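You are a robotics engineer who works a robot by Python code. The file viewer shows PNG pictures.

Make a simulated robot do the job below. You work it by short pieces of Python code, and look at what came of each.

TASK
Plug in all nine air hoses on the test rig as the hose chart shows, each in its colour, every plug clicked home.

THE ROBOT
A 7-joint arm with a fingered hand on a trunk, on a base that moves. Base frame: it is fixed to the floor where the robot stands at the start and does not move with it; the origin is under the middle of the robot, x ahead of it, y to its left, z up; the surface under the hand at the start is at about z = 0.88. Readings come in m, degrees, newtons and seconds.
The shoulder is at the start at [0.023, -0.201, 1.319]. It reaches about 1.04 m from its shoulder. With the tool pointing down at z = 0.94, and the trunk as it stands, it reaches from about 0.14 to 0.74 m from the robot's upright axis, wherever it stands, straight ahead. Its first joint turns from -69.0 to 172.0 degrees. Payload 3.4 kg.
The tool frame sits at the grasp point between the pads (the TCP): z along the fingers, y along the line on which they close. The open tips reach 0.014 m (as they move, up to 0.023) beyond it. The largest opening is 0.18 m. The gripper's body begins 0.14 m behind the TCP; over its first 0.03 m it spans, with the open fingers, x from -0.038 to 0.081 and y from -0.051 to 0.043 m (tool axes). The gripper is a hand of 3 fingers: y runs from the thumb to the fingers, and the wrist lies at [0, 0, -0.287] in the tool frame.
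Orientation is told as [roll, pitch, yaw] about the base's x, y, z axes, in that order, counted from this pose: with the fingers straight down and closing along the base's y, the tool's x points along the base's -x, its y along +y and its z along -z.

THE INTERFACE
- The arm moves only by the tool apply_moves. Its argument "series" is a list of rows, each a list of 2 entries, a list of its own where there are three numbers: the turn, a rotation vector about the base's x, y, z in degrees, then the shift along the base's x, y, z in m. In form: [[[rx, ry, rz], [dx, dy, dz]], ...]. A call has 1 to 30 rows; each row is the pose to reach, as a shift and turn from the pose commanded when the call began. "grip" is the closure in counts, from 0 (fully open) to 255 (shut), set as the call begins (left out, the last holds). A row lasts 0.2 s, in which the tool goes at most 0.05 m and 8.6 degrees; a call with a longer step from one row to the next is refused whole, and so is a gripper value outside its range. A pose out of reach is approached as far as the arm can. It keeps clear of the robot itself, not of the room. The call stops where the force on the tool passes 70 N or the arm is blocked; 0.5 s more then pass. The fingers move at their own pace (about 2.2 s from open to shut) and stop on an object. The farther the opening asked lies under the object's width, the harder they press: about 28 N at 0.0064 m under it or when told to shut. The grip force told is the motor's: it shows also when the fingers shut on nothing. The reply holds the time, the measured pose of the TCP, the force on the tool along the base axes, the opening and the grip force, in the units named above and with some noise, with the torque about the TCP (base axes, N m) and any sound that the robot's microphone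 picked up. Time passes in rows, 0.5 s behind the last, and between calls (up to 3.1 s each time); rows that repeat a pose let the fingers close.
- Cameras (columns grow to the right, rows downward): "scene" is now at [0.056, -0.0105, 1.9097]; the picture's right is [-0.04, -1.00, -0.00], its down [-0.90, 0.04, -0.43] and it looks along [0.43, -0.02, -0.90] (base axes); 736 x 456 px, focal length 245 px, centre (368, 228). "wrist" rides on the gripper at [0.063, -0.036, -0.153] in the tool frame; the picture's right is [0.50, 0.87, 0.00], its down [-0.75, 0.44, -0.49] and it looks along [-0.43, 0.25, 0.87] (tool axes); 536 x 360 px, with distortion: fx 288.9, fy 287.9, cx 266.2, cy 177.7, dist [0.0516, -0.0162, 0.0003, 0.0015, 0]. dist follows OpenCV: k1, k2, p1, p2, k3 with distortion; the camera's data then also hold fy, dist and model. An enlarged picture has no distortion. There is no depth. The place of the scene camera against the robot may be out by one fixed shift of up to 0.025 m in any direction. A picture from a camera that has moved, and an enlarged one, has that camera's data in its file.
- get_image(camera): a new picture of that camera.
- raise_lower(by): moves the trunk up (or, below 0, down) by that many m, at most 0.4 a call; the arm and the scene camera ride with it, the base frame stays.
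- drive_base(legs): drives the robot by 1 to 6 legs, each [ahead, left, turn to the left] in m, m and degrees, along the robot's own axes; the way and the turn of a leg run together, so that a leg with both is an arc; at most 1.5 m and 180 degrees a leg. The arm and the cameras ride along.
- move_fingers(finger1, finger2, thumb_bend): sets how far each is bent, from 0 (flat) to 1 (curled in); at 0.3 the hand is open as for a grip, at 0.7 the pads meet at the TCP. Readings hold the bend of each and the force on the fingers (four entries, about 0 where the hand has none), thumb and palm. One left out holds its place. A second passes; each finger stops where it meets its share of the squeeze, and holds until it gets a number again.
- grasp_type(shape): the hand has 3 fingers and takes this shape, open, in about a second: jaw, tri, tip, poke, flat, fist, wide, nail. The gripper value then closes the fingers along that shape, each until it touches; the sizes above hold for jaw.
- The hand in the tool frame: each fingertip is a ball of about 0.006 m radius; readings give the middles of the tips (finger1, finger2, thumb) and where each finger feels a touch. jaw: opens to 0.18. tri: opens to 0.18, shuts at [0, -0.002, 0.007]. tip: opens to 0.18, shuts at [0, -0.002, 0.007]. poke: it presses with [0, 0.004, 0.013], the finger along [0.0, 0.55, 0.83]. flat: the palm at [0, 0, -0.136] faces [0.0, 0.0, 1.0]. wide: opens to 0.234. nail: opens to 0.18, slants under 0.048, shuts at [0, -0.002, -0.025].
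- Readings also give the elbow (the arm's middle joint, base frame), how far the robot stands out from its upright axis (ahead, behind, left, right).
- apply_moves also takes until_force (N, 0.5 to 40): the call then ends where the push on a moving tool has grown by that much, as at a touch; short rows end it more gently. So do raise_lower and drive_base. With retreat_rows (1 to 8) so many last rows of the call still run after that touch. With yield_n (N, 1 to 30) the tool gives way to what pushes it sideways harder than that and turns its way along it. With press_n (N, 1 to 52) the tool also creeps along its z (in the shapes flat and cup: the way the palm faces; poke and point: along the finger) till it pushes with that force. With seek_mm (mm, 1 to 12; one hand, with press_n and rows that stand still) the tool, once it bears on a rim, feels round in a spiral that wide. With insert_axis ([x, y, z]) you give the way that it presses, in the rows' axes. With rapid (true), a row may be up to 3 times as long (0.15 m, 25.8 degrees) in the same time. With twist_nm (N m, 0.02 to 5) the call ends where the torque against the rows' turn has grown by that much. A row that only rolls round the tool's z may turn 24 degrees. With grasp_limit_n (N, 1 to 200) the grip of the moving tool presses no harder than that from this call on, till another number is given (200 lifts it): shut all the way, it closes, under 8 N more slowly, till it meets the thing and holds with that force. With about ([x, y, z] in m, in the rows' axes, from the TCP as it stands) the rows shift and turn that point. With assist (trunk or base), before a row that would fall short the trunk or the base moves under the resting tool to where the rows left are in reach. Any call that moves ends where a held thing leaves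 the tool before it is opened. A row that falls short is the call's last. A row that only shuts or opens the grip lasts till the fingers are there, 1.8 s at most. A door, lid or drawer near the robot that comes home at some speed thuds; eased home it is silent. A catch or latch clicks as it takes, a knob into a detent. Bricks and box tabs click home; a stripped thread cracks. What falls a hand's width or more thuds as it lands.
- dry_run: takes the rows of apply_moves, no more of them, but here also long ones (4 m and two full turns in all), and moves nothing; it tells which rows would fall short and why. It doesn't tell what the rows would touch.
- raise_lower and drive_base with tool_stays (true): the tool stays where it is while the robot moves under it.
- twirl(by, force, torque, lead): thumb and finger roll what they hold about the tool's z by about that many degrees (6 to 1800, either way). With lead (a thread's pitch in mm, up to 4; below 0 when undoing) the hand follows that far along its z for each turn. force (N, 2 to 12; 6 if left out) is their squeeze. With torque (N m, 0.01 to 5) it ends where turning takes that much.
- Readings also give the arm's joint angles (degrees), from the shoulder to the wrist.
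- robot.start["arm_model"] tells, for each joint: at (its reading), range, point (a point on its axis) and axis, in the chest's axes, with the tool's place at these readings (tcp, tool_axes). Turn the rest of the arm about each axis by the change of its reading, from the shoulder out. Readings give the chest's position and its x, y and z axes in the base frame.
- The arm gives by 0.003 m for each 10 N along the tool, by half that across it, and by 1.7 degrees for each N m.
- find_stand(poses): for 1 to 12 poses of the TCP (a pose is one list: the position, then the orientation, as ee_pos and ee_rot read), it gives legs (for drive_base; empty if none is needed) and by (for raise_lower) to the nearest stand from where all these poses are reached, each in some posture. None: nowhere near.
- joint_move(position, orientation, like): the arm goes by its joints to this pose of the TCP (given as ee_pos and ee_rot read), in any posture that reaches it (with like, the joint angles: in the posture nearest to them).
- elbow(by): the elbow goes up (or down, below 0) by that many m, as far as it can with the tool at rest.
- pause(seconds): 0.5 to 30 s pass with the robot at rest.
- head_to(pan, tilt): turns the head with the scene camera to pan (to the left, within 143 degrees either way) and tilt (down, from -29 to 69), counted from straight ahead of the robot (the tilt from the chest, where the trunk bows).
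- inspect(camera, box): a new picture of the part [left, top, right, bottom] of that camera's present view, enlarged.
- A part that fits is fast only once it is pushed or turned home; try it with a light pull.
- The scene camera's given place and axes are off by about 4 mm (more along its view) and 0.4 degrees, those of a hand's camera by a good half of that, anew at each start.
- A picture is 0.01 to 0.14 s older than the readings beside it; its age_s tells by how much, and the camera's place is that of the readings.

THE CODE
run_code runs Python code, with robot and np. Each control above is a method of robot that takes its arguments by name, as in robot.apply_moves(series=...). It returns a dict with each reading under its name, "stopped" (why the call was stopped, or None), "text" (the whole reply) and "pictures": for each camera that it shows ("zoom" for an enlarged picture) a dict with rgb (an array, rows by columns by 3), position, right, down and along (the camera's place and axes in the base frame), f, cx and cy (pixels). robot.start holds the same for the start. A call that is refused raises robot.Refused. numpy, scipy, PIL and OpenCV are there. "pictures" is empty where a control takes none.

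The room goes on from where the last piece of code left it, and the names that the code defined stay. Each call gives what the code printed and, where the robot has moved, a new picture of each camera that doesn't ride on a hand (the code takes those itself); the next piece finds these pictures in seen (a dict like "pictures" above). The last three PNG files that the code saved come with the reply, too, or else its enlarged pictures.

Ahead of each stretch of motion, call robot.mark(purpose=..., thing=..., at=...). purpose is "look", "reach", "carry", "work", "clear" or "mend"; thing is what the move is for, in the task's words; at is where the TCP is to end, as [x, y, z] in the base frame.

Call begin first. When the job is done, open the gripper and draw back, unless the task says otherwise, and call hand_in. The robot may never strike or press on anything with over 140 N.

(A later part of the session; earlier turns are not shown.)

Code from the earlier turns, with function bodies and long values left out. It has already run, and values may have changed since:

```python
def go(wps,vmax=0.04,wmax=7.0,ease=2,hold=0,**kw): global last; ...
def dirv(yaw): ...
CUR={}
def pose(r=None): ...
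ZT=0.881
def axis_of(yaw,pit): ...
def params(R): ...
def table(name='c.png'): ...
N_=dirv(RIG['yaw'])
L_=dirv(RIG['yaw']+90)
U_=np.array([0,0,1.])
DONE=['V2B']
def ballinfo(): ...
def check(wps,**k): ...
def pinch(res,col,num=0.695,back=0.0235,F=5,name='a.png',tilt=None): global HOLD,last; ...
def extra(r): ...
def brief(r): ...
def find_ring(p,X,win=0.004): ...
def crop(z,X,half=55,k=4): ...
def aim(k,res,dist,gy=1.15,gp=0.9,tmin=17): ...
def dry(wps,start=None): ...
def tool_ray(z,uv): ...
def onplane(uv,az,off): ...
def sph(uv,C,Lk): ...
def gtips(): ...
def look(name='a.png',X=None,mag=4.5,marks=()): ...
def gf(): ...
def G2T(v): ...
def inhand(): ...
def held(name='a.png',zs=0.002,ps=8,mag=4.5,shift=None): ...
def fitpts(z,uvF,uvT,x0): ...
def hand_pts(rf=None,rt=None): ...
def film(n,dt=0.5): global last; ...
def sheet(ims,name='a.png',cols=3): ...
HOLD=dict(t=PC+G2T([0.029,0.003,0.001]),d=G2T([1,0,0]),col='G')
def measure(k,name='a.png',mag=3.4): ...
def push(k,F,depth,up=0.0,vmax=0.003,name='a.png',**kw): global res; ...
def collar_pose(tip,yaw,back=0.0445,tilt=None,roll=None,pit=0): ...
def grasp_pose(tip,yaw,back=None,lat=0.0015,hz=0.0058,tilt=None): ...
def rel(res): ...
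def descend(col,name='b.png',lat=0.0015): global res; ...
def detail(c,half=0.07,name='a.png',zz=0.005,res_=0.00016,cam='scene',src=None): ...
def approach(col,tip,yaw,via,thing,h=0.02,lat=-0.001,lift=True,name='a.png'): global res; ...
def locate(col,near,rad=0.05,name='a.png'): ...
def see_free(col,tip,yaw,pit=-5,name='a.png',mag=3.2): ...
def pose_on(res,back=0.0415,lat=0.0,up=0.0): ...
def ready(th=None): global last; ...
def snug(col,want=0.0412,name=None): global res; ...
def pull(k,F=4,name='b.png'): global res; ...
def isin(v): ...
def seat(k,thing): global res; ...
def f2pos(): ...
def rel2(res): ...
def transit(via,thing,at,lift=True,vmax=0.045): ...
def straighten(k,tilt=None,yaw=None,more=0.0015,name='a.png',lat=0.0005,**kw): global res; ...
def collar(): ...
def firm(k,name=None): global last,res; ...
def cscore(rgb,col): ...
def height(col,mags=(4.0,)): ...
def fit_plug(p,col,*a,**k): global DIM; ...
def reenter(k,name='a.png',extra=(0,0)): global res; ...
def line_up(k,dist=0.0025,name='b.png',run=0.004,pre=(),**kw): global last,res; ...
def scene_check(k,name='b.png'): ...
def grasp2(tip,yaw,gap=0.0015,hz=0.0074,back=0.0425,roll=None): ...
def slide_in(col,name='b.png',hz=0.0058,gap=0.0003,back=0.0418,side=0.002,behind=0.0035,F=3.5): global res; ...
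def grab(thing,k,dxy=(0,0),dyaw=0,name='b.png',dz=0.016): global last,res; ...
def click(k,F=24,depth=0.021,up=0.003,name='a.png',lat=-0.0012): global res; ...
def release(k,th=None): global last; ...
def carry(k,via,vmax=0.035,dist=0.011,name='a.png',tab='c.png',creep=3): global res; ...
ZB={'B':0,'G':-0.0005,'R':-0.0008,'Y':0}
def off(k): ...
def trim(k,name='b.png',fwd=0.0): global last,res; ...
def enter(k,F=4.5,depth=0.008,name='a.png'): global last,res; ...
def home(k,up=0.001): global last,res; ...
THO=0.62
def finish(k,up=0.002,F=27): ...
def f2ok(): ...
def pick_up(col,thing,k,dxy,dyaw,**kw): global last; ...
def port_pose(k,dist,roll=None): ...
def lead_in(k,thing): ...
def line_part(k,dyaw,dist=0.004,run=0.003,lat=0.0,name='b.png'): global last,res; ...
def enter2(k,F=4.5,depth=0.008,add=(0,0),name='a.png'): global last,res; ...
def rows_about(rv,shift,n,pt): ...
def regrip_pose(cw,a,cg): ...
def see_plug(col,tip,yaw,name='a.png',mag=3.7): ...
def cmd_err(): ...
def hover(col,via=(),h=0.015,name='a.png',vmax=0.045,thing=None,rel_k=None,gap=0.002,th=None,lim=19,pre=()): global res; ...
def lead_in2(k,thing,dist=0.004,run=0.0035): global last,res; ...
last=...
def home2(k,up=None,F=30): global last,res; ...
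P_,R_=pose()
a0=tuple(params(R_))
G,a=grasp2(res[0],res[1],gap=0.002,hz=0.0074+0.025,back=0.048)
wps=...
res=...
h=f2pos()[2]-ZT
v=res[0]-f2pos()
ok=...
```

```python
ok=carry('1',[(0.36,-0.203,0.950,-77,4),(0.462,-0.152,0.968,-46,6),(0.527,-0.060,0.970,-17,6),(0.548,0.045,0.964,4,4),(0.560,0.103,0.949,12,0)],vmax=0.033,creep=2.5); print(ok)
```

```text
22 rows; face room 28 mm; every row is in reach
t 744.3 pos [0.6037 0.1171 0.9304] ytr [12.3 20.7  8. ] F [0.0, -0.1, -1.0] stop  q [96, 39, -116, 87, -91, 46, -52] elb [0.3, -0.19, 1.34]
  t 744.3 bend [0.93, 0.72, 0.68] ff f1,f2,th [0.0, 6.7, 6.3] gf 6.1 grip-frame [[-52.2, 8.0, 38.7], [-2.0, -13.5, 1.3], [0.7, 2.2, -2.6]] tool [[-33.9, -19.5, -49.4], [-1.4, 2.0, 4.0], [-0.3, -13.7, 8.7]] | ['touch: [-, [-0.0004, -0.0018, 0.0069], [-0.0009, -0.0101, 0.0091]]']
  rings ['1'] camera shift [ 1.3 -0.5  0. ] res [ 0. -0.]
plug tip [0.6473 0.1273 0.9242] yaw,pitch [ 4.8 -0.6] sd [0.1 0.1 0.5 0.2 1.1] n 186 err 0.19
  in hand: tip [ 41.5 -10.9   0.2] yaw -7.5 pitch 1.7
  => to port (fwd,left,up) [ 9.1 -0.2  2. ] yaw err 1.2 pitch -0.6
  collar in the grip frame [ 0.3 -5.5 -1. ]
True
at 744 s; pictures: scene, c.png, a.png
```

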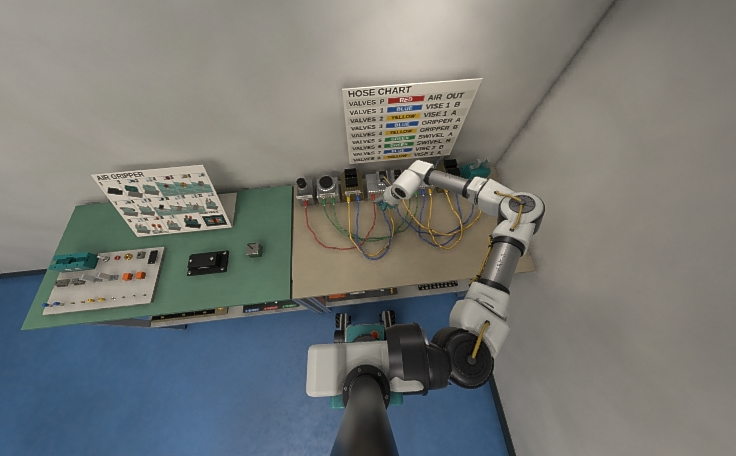

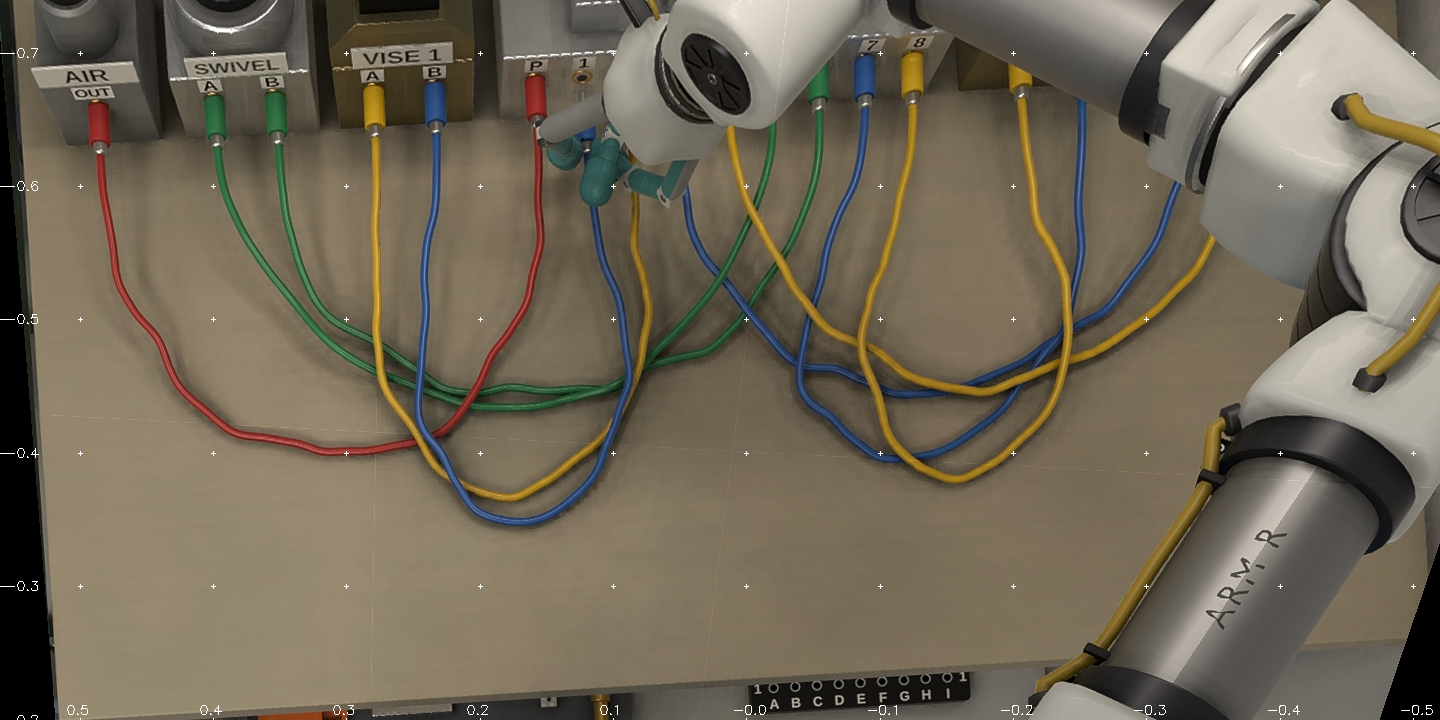

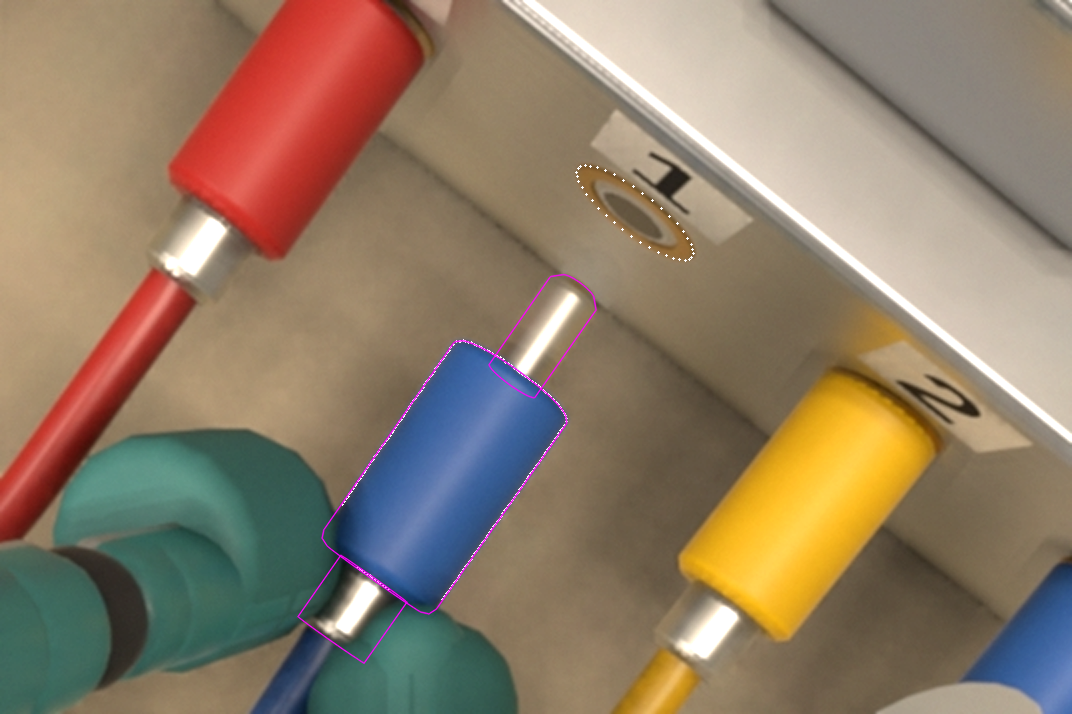

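```python
ZB['B']=0.0004
ok=lead_in2('1','blue hose, plug for VALVES 1'); print(ok)
```

```text
t 745.3 pos [0.6103 0.1184 0.932 ] ytr [11.4 21.2  8. ] F [-1.0, 0.1, -1.5] stop  q [96, 38, -116, 86, -92, 46, -50] elb [0.31, -0.19, 1.34]
  t 745.3 bend [0.93, 0.72, 0.68] ff f1,f2,th [0.1, 6.8, 6.4] gf 6.4 grip-frame [[-52.2, 8.0, 38.7], [-2.0, -13.5, 1.3], [0.7, 2.2, -2.6]] tool [[-33.9, -19.5, -49.4], [-1.4, 2.0, 4.0], [-0.3, -13.7, 8.7]] | ['touch: [-, [-0.0004, -0.0023, 0.007], [-0.0007, -0.0104, 0.009]]']
  rings ['1'] camera shift [-0.6  0.5 -0. ] res [-0.  0.]
plug tip [0.6522 0.129  0.9266] yaw,pitch [4.  1.3] sd [0.1 0.1 0.5 0.2 1.1] n 187 err 0.17
  in hand: tip [ 41.6 -10.8   0.6] yaw -7.2 pitch 3.1
  => to port (fwd,left,up) [ 4.1 -1.5 -0.4] yaw err 0.4 pitch 1.3
  collar in the grip frame [ 0.5 -5.6 -1.6]
  play [ 1.8  0.2 -0.3]
t 747.2 pos [0.6173 0.1189 0.931 ] ytr [11.4 21.2  8. ] F [-1.5, -0.4, 0.0] stop stopped in row 6: the force on the tool changed by as much a q [95, 38, -116, 84, -91, 46, -52] elb [0.31, -0.19, 1.34]
  t 747.2 bend [0.93, 0.72, 0.68] ff f1,f2,th [0.0, 7.7, 6.8] gf 7.6 grip-frame [[-52.2, 8.0, 38.7], [-0.4, -12.5, 0.9], [0.7, 2.2, -2.6]] tool [[-33.9, -19.5, -49.4], [0.0, 1.0, 5.0], [-0.3, -13.7, 8.7]] | ['touch: [-, [-0.0014, -0.0022, 0.0081], [0.0001, -0.0114, 0.0104]]']
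plug tip [0.6589 0.1282 0.9254] yaw,pitch [2.  2.6] sd [0.1 0.1 0.6 0.2 1.2] n 175 err 0.18
  in hand: tip [ 41.1 -12.    0.6] yaw -9.0 pitch 4.7
  => to port (fwd,left,up) [-2.5 -0.4  0.8] yaw err -1.6 pitch 2.6
  collar in the grip frame [ 0.2 -5.5 -2.8]
NOT IN
False
at 747 s; pictures: scene, b.png, a.png
```

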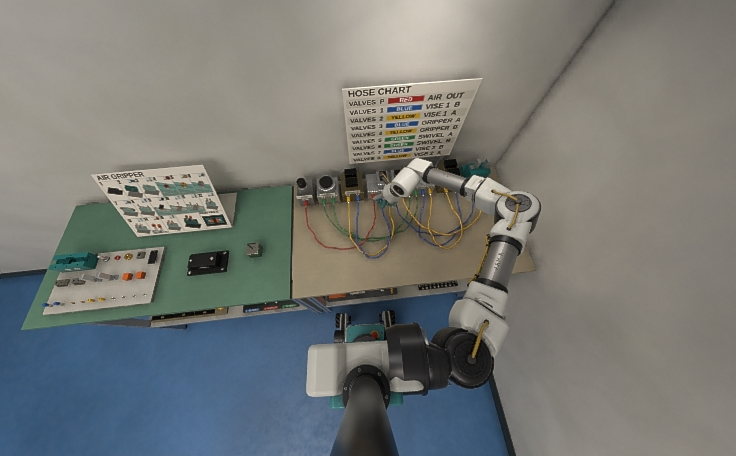

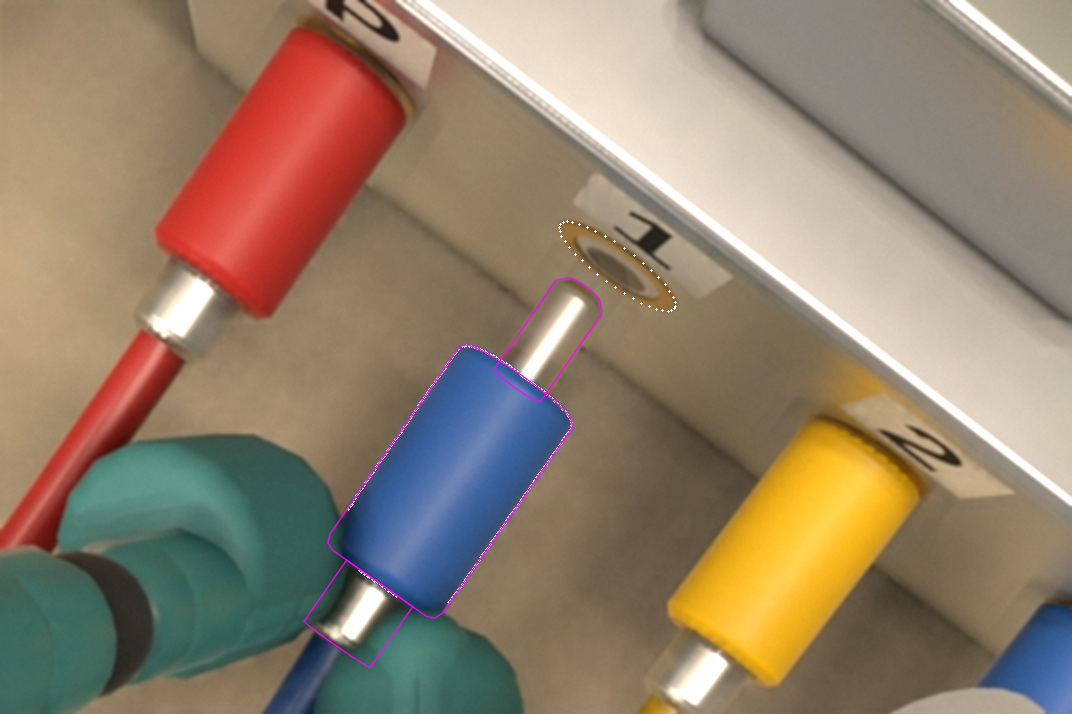

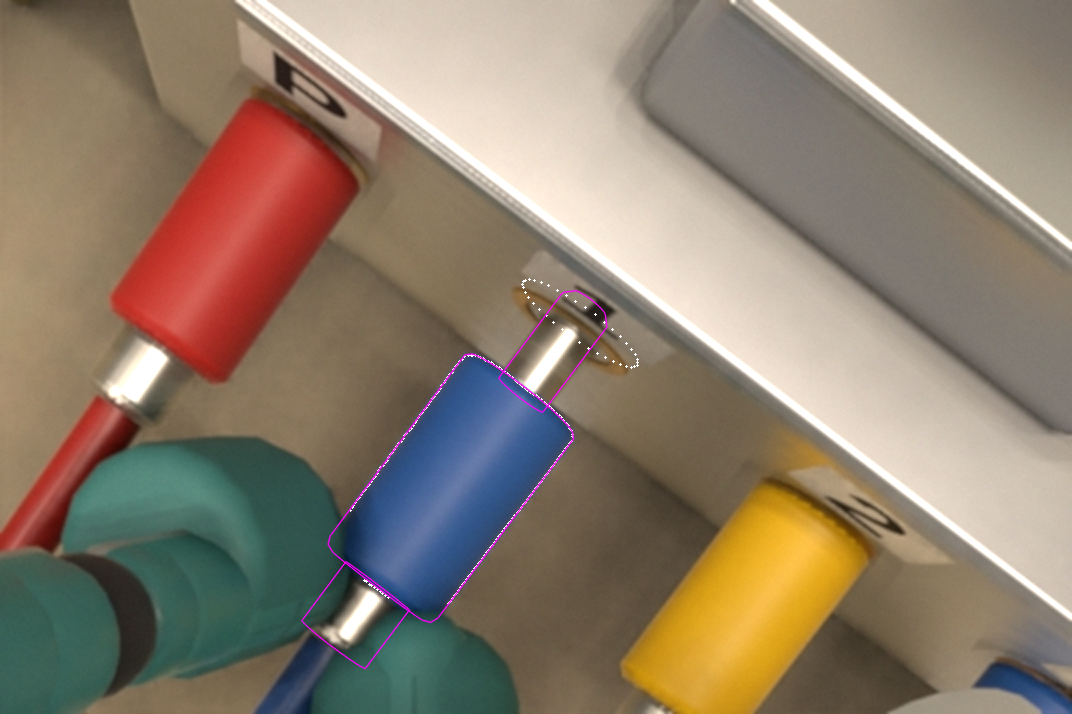

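```python
CUR['shift']=CUR['shift']+N_*0.0012+L_*0.0003
rows=[[[0,0,0],(N_*f+U_*0.0003*i+L_*0.0).round(5).tolist()] for i,f in enumerate((0.0015,0.003,0.0045))]
last=robot.apply_moves(series=rows,until_force=4.5); brief(last); gf()
res=measure('1','b.png',mag=2.8); c=collar(); v=off('1')
```

```text
t 748.4 pos [0.6197 0.1169 0.9317] ytr [11.5 21.1  8.1] F [-3.2, 0.4, -0.4] stop  q [95, 38, -115, 84, -90, 46, -52] elb [0.31, -0.18, 1.34]
  t 748.4 bend [0.93, 0.71, 0.68] ff f1,f2,th [0.0, 7.9, 8.2] gf 7.9 grip-frame [[-52.2, 8.0, 38.7], [-2.0, -12.4, -0.5], [0.7, 3.3, -3.2]] tool [[-33.9, -19.5, -49.4], [-2.0, 0.9, 5.7], [-0.5, -14.8, 9.2]] | ['touch: [-, [-0.0012, -0.004, 0.0078], [0.0014, -0.0122, 0.0104]]']
plug tip [0.6617 0.1272 0.9245] yaw,pitch [1.7 0.2] sd [0.1 0.1 0.6 0.2 1.1] n 175 err 0.11
  in hand: tip [ 40.4 -11.6  -1. ] yaw -9.7 pitch 2.5
  => to port (fwd,left,up) [-5.3  0.8  1.7] yaw err -1.9 pitch 0.2
  collar in the grip frame [-0.4 -4.6 -2.8]
at 748 s; pictures: scene, b.png
```

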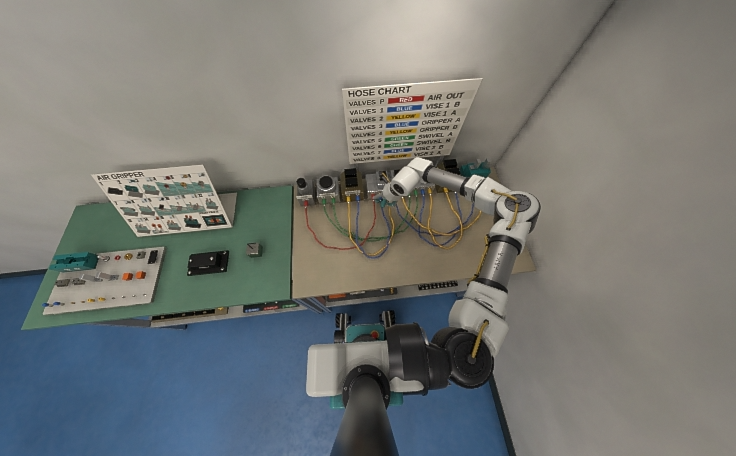

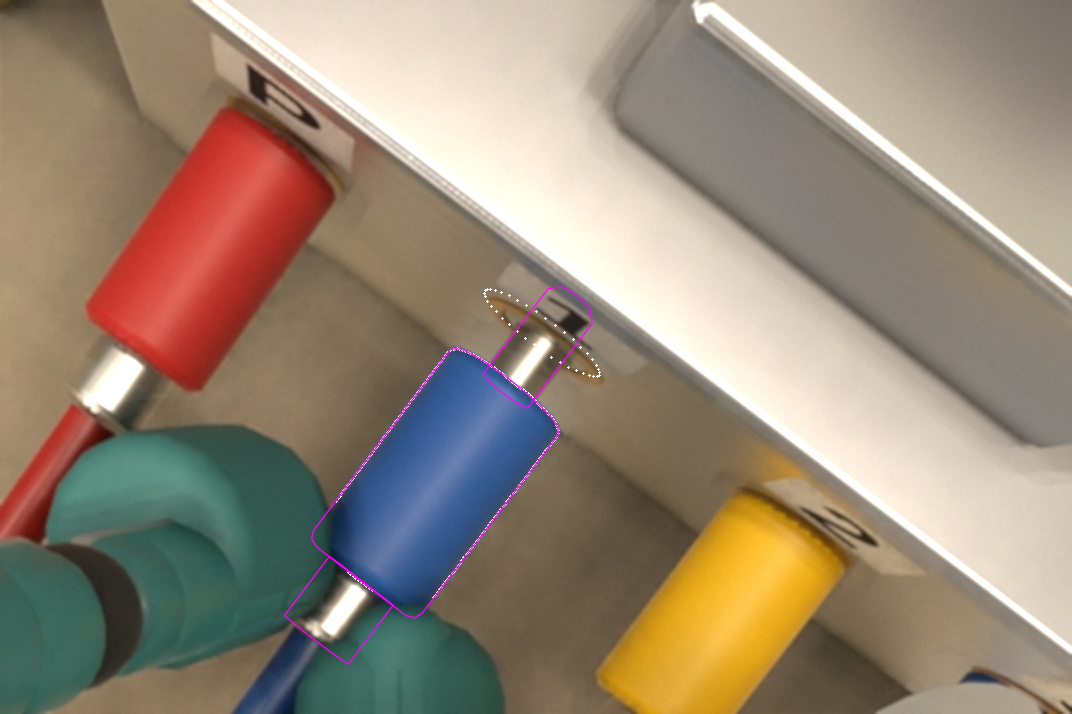

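```python
robot.mark(purpose='mend',thing='blue plug in VALVES 1',at=(pose()[0]+[0,0,-0.006]).tolist())
last=robot.move_fingers(thumb_bend=0.63); gf(); brief(last)
res=measure('1','b.png',mag=2.8); collar(); v=off('1')
if v[0]<-0.004 and abs(res[2])<10:
    sh=CUR['shift'].copy(); dd=axis_of(res[1],max(res[2],3.5)); tipw=res[0].copy(); tipw[2]=0.5*(tipw[2]+0.9264); cw=tipw-sh-0.0415*dd
    a=(4,22,8)
    Ws=[regrip_pose(cw,(7,21.5,8),(0.0025,0.0,-0.002)),regrip_pose(cw,a,(0.0022,0.0,0.0003)),regrip_pose(cw,a,(0.0002,-0.0008,0.0008))]
    r=go(Ws,vmax=0.004,wmax=4,ease=0,hold=1,until_force=3); gf()
    P_,R_=pose(); HOLD['t']=R_.T@(tipw-sh-P_); HOLD['d']=R_.T@dd
    res=measure('1','a.png',mag=2.8); collar(); print(f2ok())
```

```text
t 749.8 bend [0.93, 0.72, 0.63] ff f1,f2,th [0.1, 4.1, 0.1] gf 1.9 grip-frame [[-52.2, 8.0, 38.7], [0.5, -11.7, 0.9], [1.0, 15.6, -2.7]] tool [[-33.9, -19.5, -49.4], [0.8, 0.2, 5.3], [-0.1, -27.1, 8.9]] | ['touch: [-, [-0.0002, -0.004, 0.0096], -]']
t 749.8 pos [0.622  0.1171 0.9327] ytr [11.5 21.2  8. ] F [-2.1, -4.2, 0.4] stop  q [95, 38, -115, 84, -90, 46, -52] elb [0.31, -0.18, 1.34]
plug tip [0.6622 0.1294 0.926 ] yaw,pitch [-2.1  2.3] sd [0.1 0.1 0.5 0.2 1.1] n 195 err 0.22
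  in hand: tip [39.  -9.2 -0.9] yaw -13.1 pitch 4.9
  => to port (fwd,left,up) [-5.9 -1.3  0.2] yaw err -5.6 pitch 2.3
  collar in the grip frame [-1.2  0.2 -4.5]
t 751.4 pos [0.6185 0.1191 0.9265] ytr [ 3.8 22.1  8.1] F [0.4, -1.9, 1.1] stop  q [96, 36, -117, 86, -97, 46, -38] elb [0.31, -0.18, 1.34]
  t 751.4 bend [0.93, 0.72, 0.63] ff f1,f2,th [0.0, 2.6, 0.0] gf 1.2 grip-frame [[-52.2, 8.0, 38.7], [-3.2, -11.1, 2.4], [1.0, 15.6, -2.7]] tool [[-33.9, -19.5, -49.4], [-2.1, -0.4, 2.6], [-0.1, -27.1, 8.9]] | ['touch: [-, [-0.0012, -0.0057, 0.0047], -]']
plug tip [0.6607 0.1291 0.9261] yaw,pitch [-1.6  4.7] sd [0.1 0.1 0.5 0.2 1. ] n 219 err 0.2
  in hand: tip [40.  -5.3  4.2] yaw -4.7 pitch 5.3
  => to port (fwd,left,up) [-4.4 -1.1  0.1] yaw err -5.2 pitch 4.7
  collar in the grip frame [-1.2 -1.9  0.3]
True
at 751 s; pictures: scene, b.png, a.png
```

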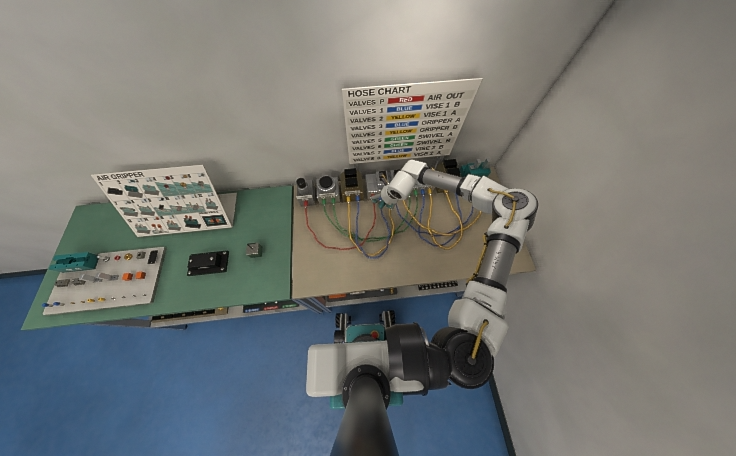

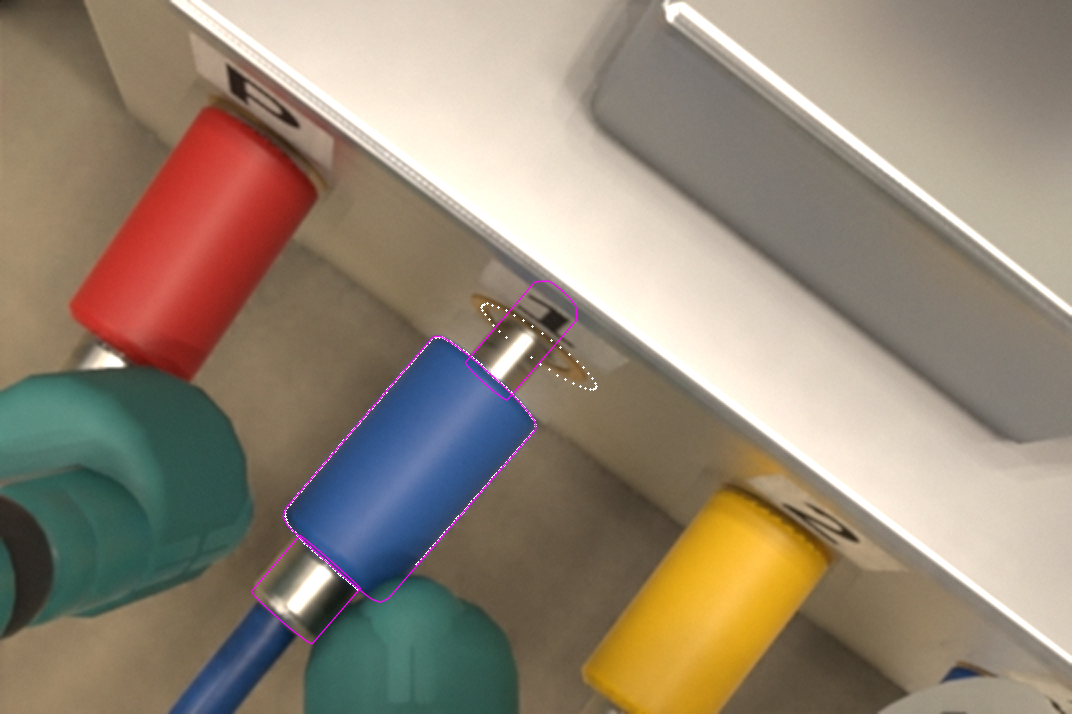

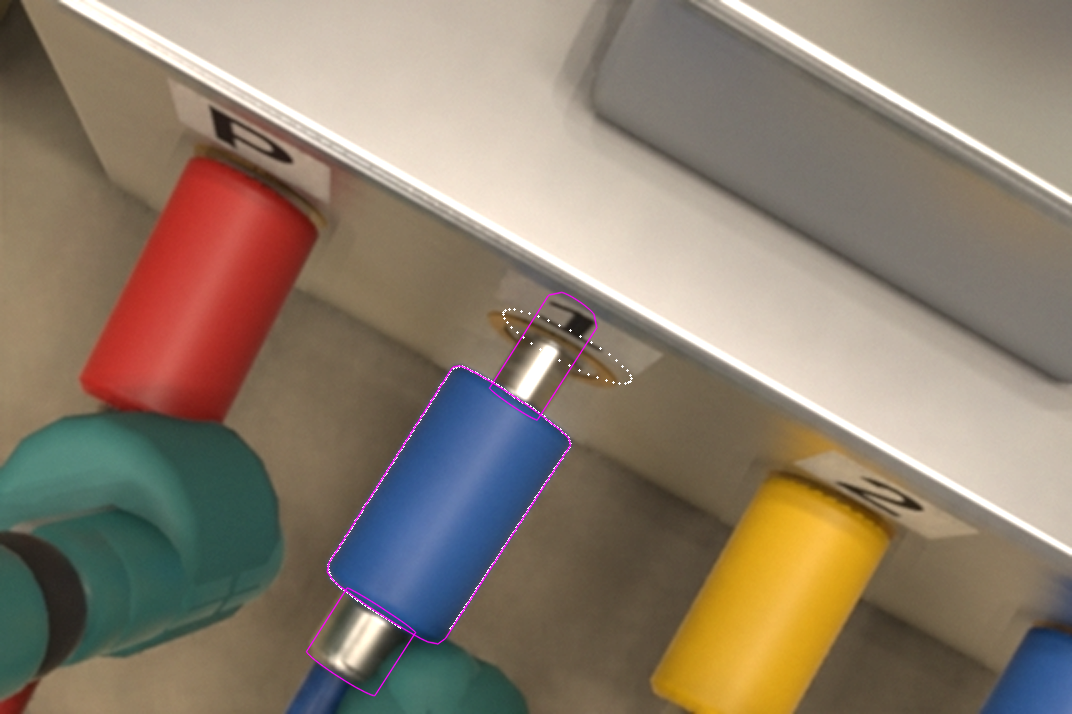

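```python
d=-N_*0.0016-L_*0.0008
last=robot.apply_moves(series=[[[0,0,0],d.round(5).tolist()]]*2); brief(last); gf()
P_,R_=pose(); HOLD['t']=R_.T@(res[0]-CUR['shift']-P_)
res=measure('1','b.png',mag=2.8); c=collar(); v=off('1')
if -0.0007<c[0]<0.002 and -0.001<c[2]+0.5*v[2]<0.0018:
    robot.mark(purpose='work',thing='blue hose, plug for VALVES 1',at=(pose()[0]+N_*0.012).tolist())
    last=robot.move_fingers(thumb_bend=0.72); gf(); res=measure('1','a.png',mag=2.8); c=collar()
```

```text
t 752.4 pos [0.6194 0.1186 0.9274] ytr [ 3.8 22.1  8.1] F [0.1, -1.0, 0.5] stop  q [96, 37, -117, 86, -97, 46, -38] elb [0.31, -0.18, 1.34]
  t 752.4 bend [0.93, 0.72, 0.63] ff f1,f2,th [0.0, 1.0, 0.0] gf 0.6 grip-frame [[-52.2, 8.0, 38.7], [-1.4, -12.2, 3.4], [0.8, 14.3, -2.3]] tool [[-33.9, -19.5, -49.4], [0.0, 0.7, 2.3], [-0.1, -25.8, 8.4]] | ['touch: [-, [-0.0005, -0.0051, 0.003], -]']
plug tip [0.6631 0.1282 0.9272] yaw,pitch [-1.2  4.5] sd [0.1 0.1 0.5 0.2 1. ] n 224 err 0.15
  in hand: tip [41.4 -5.7  4.4] yaw -4.2 pitch 5.0
  => to port (fwd,left,up) [-6.7 -0.1 -1. ] yaw err -4.7 pitch 4.5
  collar in the grip frame [ 0.2 -2.6  0.8]
  t 753.7 bend [0.93, 0.72, 0.68] ff f1,f2,th [0.0, 5.7, 7.1] gf 6.1 grip-frame [[-52.2, 8.0, 38.7], [-0.8, -14.0, 2.2], [-0.2, 3.2, -2.0]] tool [[-33.9, -19.5, -49.4], [0.1, 2.5, 3.7], [-0.9, -14.7, 7.8]] | ['touch: [-, [-0.0008, -0.0018, 0.0046], [-0.0001, -0.0101, 0.0087]]']
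plug tip [0.6604 0.1273 0.9254] yaw,pitch [2.8 5.5] sd [0.1 0.1 0.5 0.2 1.1] n 201 err 0.17
  in hand: tip [42.  -6.2  3.9] yaw -0.3 pitch 5.5
  => to port (fwd,left,up) [-4.   0.6  0.8] yaw err -0.8 pitch 5.5
  collar in the grip frame [ 0.7 -6.  -0.1]
at 754 s; pictures: scene, b.png, a.png
```

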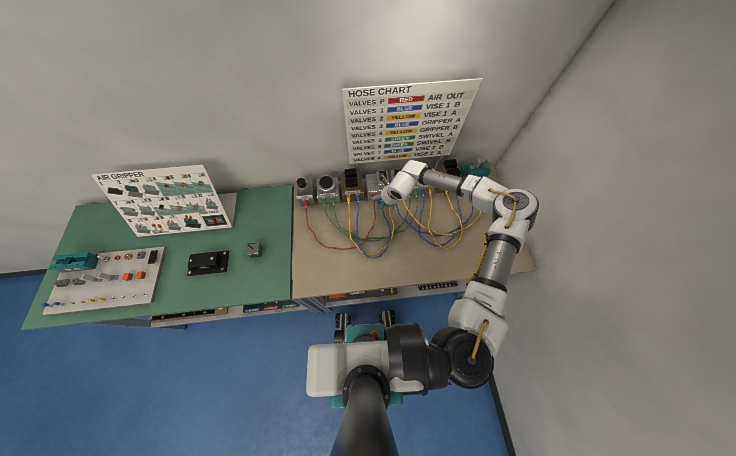

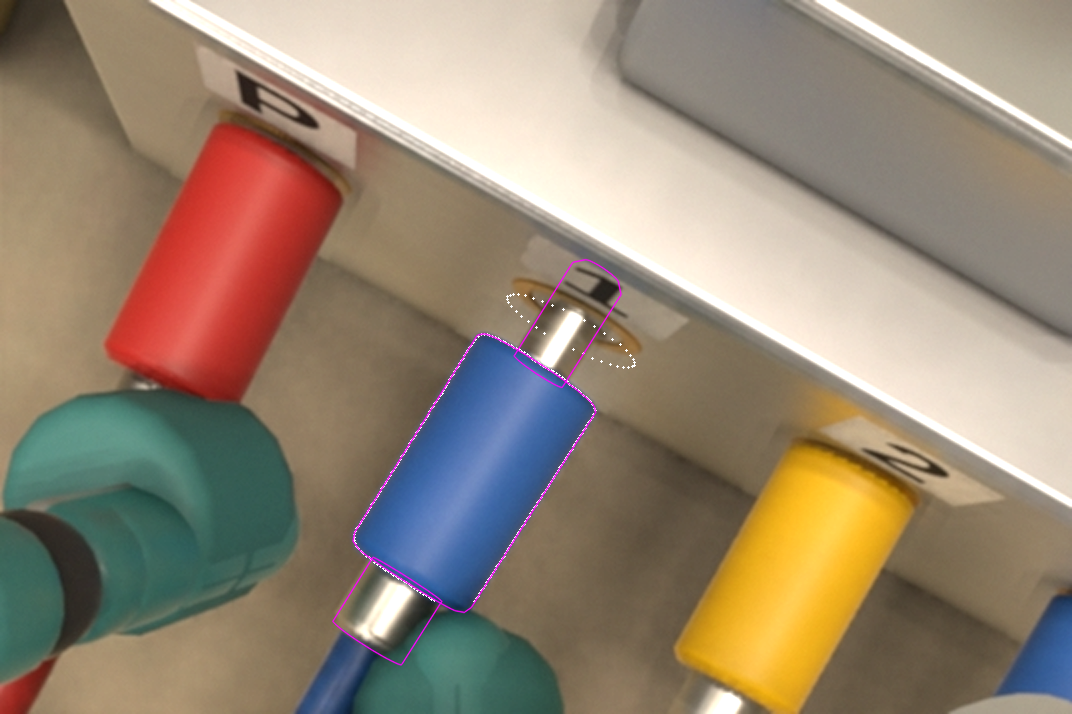

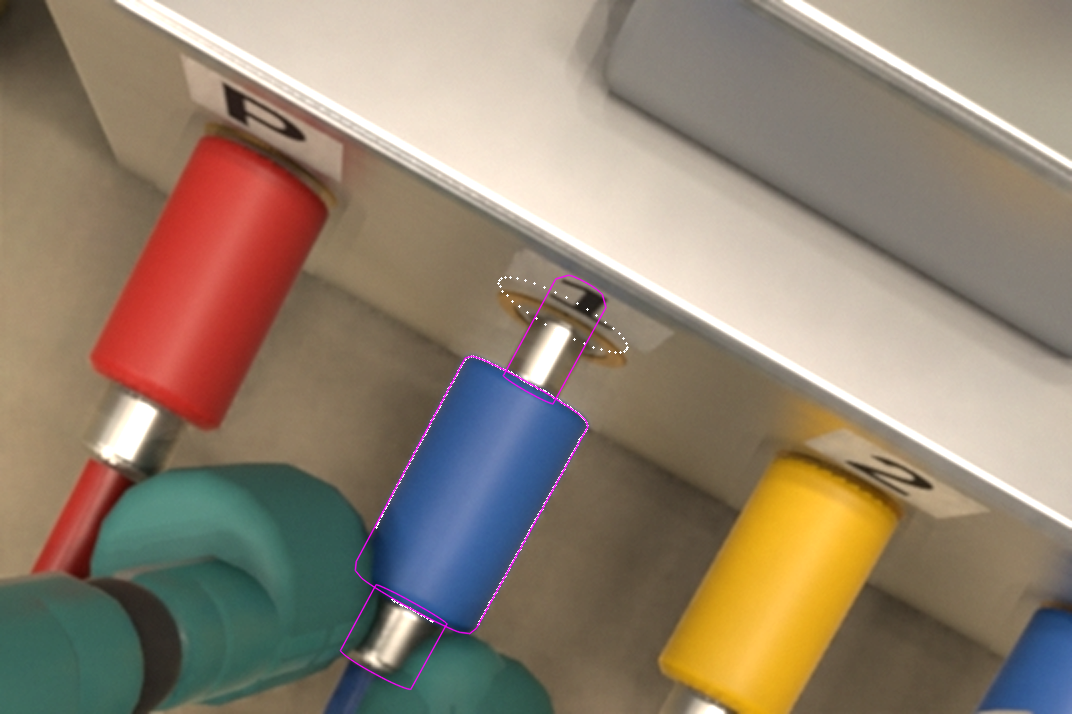

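```python
print(home2('1')); print(DONE,len(DONE))
```

```text
t 754.4 pos [0.617  0.1211 0.929 ] ytr [ 3.8 22.   8. ] F [-1.8, -0.9, -0.7] stop  q [96, 37, -117, 86, -97, 47, -38] elb [0.31, -0.18, 1.34]
  t 755.5 bend [0.93, 0.71, 0.7] ff f1,f2,th [0.0, 10.6, 11.3] gf 11.1 grip-frame [[-52.2, 8.0, 38.7], [0.0, -17.1, 2.1], [1.0, -2.3, -2.2]] tool [[-33.9, -19.5, -49.4], [0.8, 5.6, 4.1], [0.1, -9.2, 8.4]] | ['touch: [-, [-0.0004, 0.0033, 0.0075], [0.0007, -0.0062, 0.0089]]']
plug tip [0.6614 0.1278 0.927 ] yaw,pitch [6. 4.] sd [0.1 0.1 0.5 0.2 1.1] n 193 err 0.17
  in hand: tip [42.1 -8.5  1.5] yaw 2.7 pitch 3.6
  => to port (fwd,left,up) [-4.9  0.2 -0.8] yaw err 2.5 pitch 4.0
  collar in the grip frame [  0.8 -10.5  -1.1]
  collar height with the tip on the axis -1.8
t 757.6 pos [0.6272 0.1221 0.9318] ytr [ 4.1 21.   7.9] F [-31.6, -0.6, 3.9] stop  q [95, 35, -115, 82, -93, 48, -43] elb [0.32, -0.17, 1.34]
  >> heard: snap
  t 757.6 bend [0.93, 0.71, 0.69] ff f1,f2,th [0.0, 14.9, 28.7] gf 21.9 grip-frame [[-52.2, 8.0, 38.7], [-1.3, -15.5, 0.8], [0.5, 0.6, -3.0]] tool [[-33.9, -19.5, -49.4], [-0.9, 4.0, 4.8], [-0.7, -12.1, 9.0]] | ['touch: [-, [-0.0011, 0.0005, 0.0074], [0.0017, -0.0101, 0.0096]]']
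plug tip [0.6689 0.1286 0.9252] yaw,pitch [ 1.4 -0.3] sd [0.1 0.1 0.7 0.2 1.4] n 171 err 0.17
  in hand: tip [39.4 -9.8 -0.6] yaw -2.7 pitch 1.1
  => to port (fwd,left,up) [-12.5  -0.1   1. ] yaw err -2.1 pitch -0.3
t 759.4 pos [0.6219 0.1204 0.9303] ytr [ 3.7 22.6  8.1] F [8.8, 3.3, 2.2] stop  q [96, 37, -116, 86, -97, 46, -37] elb [0.31, -0.18, 1.34]
  >> mean force: [6.8, 2.43, 1.61]
  t 759.4 bend [0.93, 0.71, 0.7] ff f1,f2,th [0.0, 9.7, 13.0] gf 11.2 grip-frame [[-52.2, 8.0, 38.7], [-0.9, -16.2, 2.8], [0.3, -3.5, -1.9]] tool [[-33.9, -19.5, -49.4], [0.2, 4.7, 3.1], [-0.4, -8.0, 7.9]] | ['touch: [-, [-0.0009, 0.0016, 0.0084], [0.0014, -0.0065, 0.0096]]']
plug tip [0.6668 0.1292 0.9261] yaw,pitch [5.7 1.8] sd [0.1 0.1 0.6 0.2 0.9] n 205 err 0.18
  in hand: tip [42.5 -7.1  0.2] yaw 2.2 pitch 0.8
  => to port (fwd,left,up) [-10.5  -0.9   0.1] yaw err 2.1 pitch 1.8
depth after pull 10.5 mm force [8.8, 3.3, 2.2]
True
['V2B', '6', 'V2A', '8', '7', '5', '3', 'GA', 'P', 'SB', 'SA', 'AIR', 'GB', '4', 'V1A', '2', 'V1B', '1'] 18
at 759 s; pictures: scene, c.png, b.png, a.png
```

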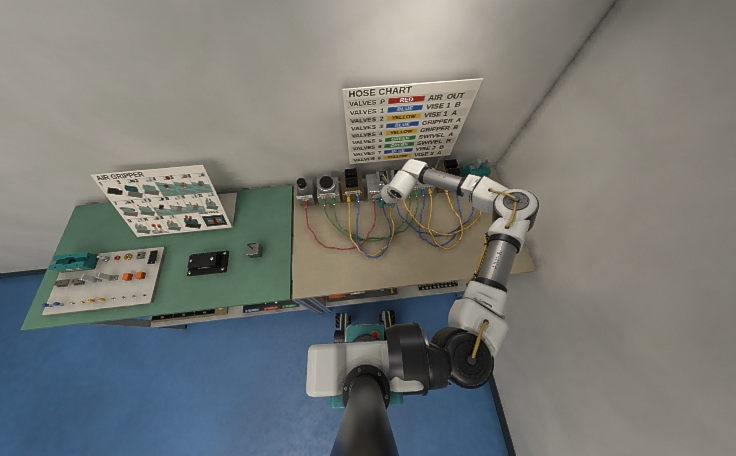

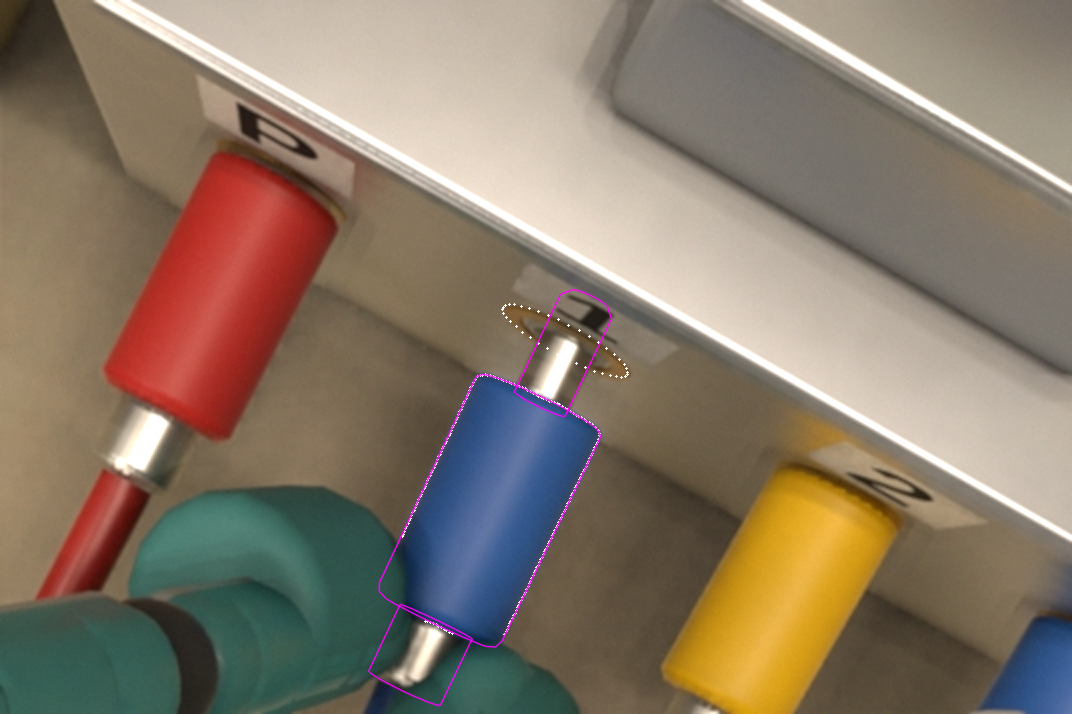

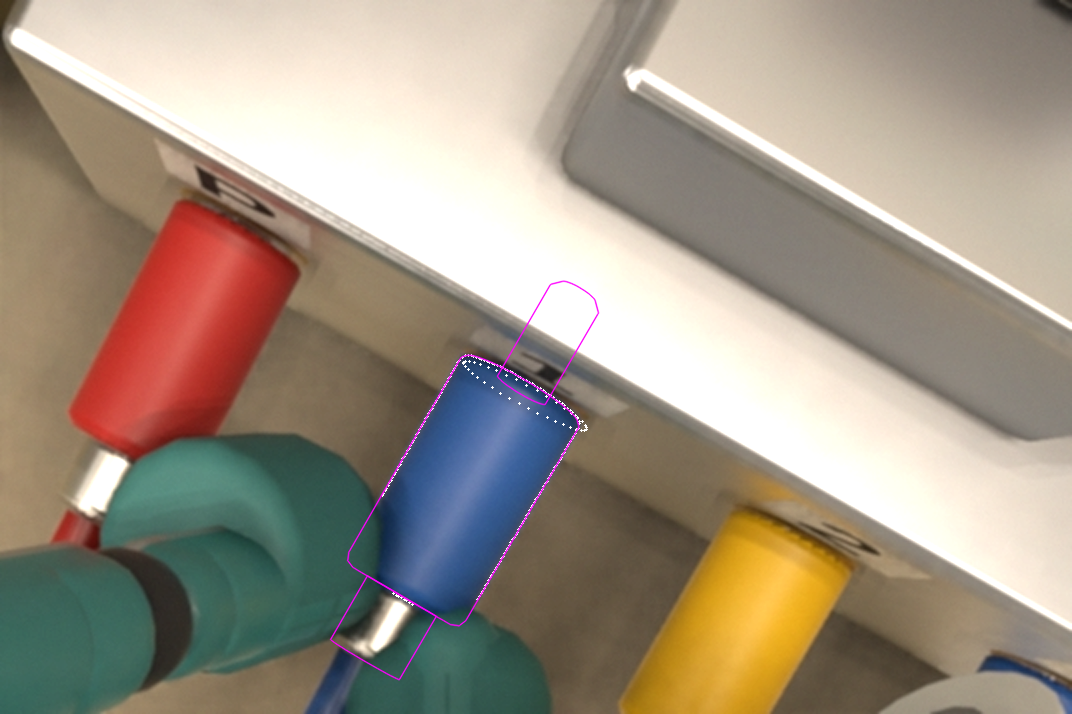

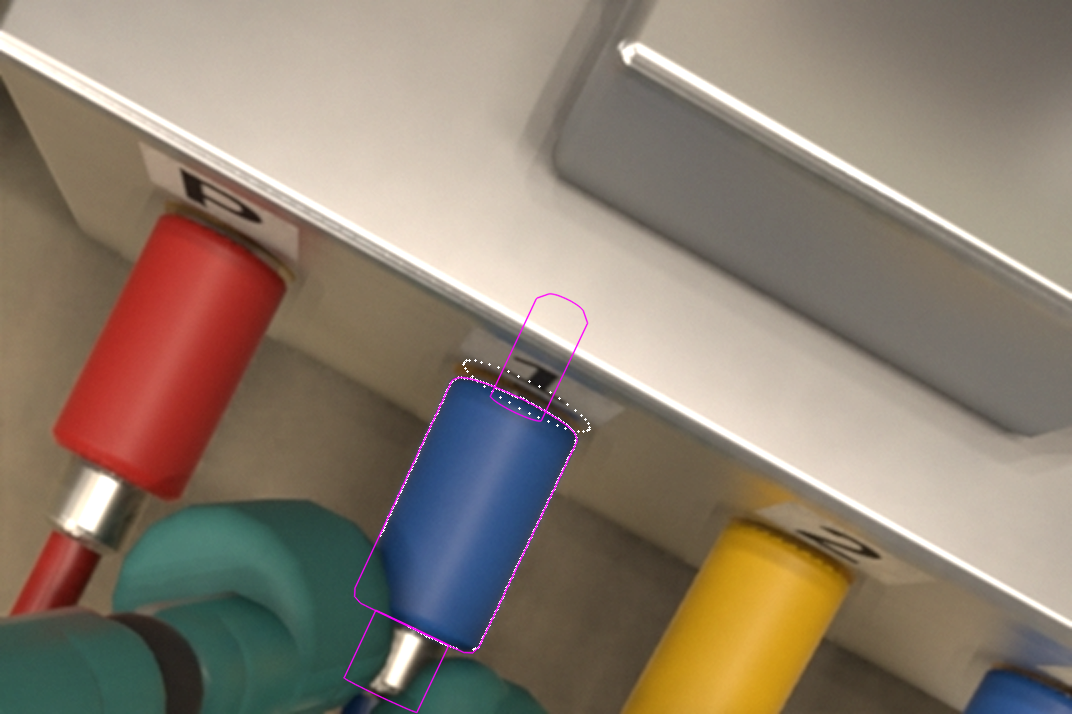

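```python
P_,R_=pose(); a0=tuple(params(R_))
END=np.array([0.34,-0.20,1.07])
w1=[(P_-N_*0.008+U_*0.022-L_*0.002,a0),(np.array([0.585,0.11,0.985]),(3,21,7)),(np.array([0.53,0.07,1.025]),(0,18,5))]
w2=[(END,(-10,8,0))]
if check(w1+w2,vmax=0.045):
    robot.mark(purpose='clear',thing='blue plug in VALVES 1',at=END.tolist())
    last=robot.move_fingers(thumb_bend=THO); gf()
    r=go(w1,vmax=0.04,ease=1)
    if not r['stopped']: r=go(w2,vmax=0.04,hold=2,grip=0); gf()
table('c.png')
```

```text
13 rows; face room 21 mm; every row is in reach
  t 760.8 bend [0.93, 0.71, 0.62] ff f1,f2,th [0.0, 0.0, 0.0] gf 0.0 grip-frame [[-52.2, 8.0, 38.7], [-4.0, -13.7, 0.9], [0.3, 12.6, -0.5]] tool [[-33.9, -19.5, -49.4], [-3.4, 2.2, 3.7], [0.1, -24.1, 6.6]] | []
t 762.5 pos [0.5298 0.0685 1.0223] ytr [ 0.  18.   4.9] F [-0.1, -0.3, -0.2] stop  q [109, 48, -118, 105, -94, 60, -32] elb [0.26, -0.24, 1.4]
t 765.2 pos [ 0.3398 -0.2003  1.0717] ytr [-10.   8.   0.] F [-0.5, -0.6, 0.2] stop  q [124, 95, -114, 118, -93, 92, -57] elb [-0.01, -0.36, 1.31]
  >> mean force: [-0.46, -0.46, -0.13]
  t 765.2 bend [0.3, 0.3, 0.3] ff f1,f2,th [0.0, 0.0, 0.0] gf 0.1 grip-frame [[76.9, -60.4, 30.4], [-77.5, -59.5, -31.7], [0.3, 85.3, -0.7]] tool [[82.7, 48.9, 6.6], [-83.7, 48.0, 6.4], [0.0, -96.8, 6.8]] | []
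at 765 s; pictures: scene, c.png
```

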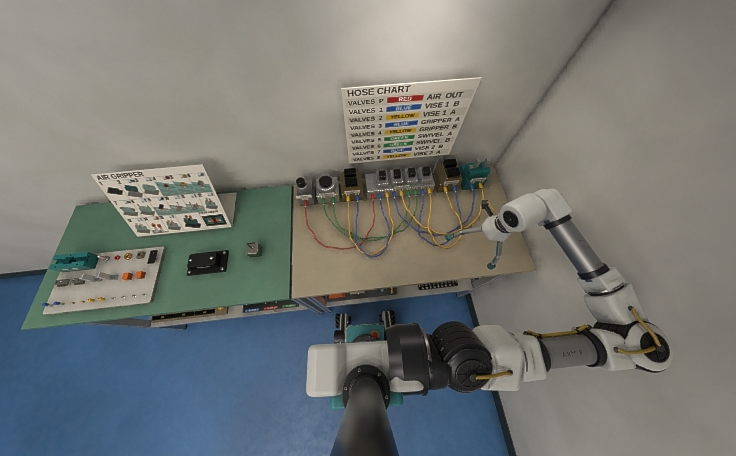

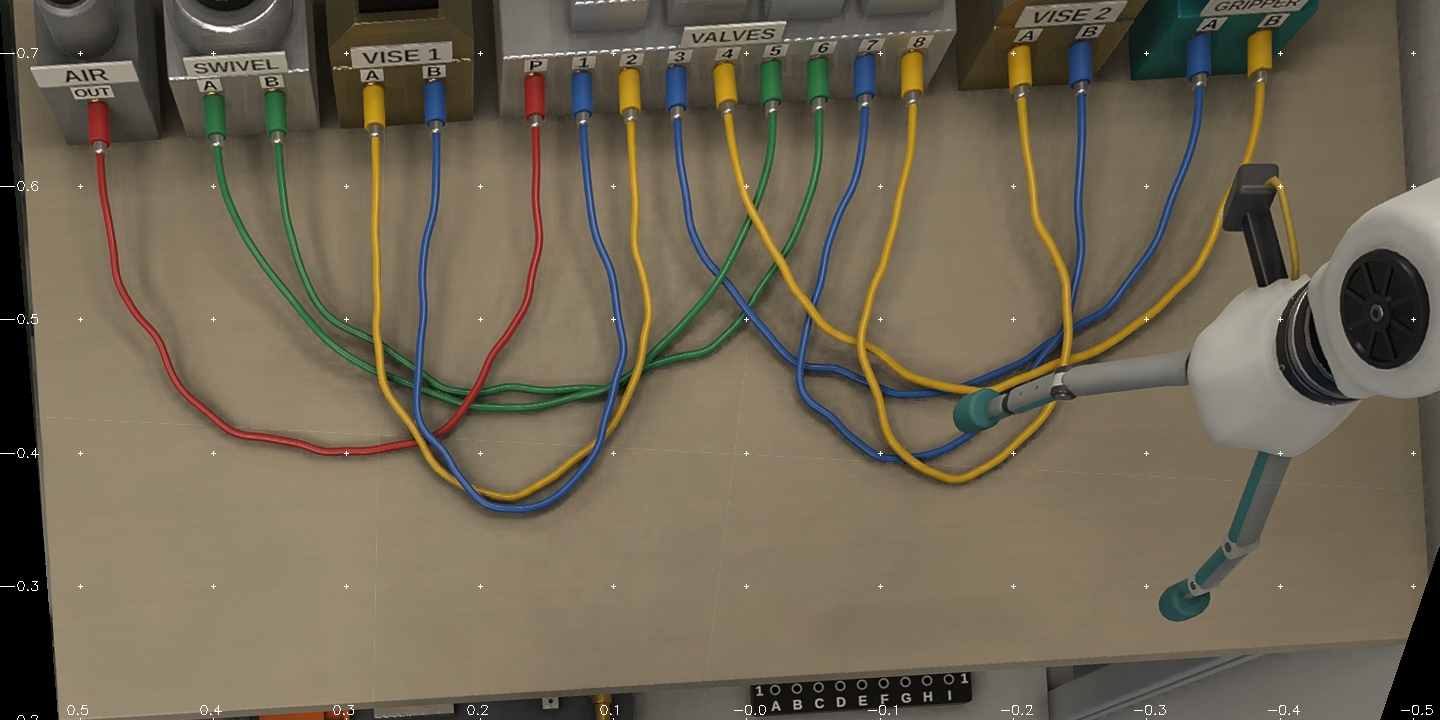

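```python
from PIL import Image
for nm,box in (('a.png',[292,168,372,212]),('b.png',[362,162,440,206]),('c.png',[424,156,496,200])):
    r=robot.inspect(camera='scene',box=box); im=Image.fromarray(r['pictures']['zoom']['rgb'].astype(np.uint8)); im=im.resize((im.width*2,im.height*2),Image.BICUBIC); im.save(nm); print(im.size)
```

```text
(1472, 912)
(1472, 912)
(1472, 912)
at 765 s; pictures: a.png, b.png, c.png
```

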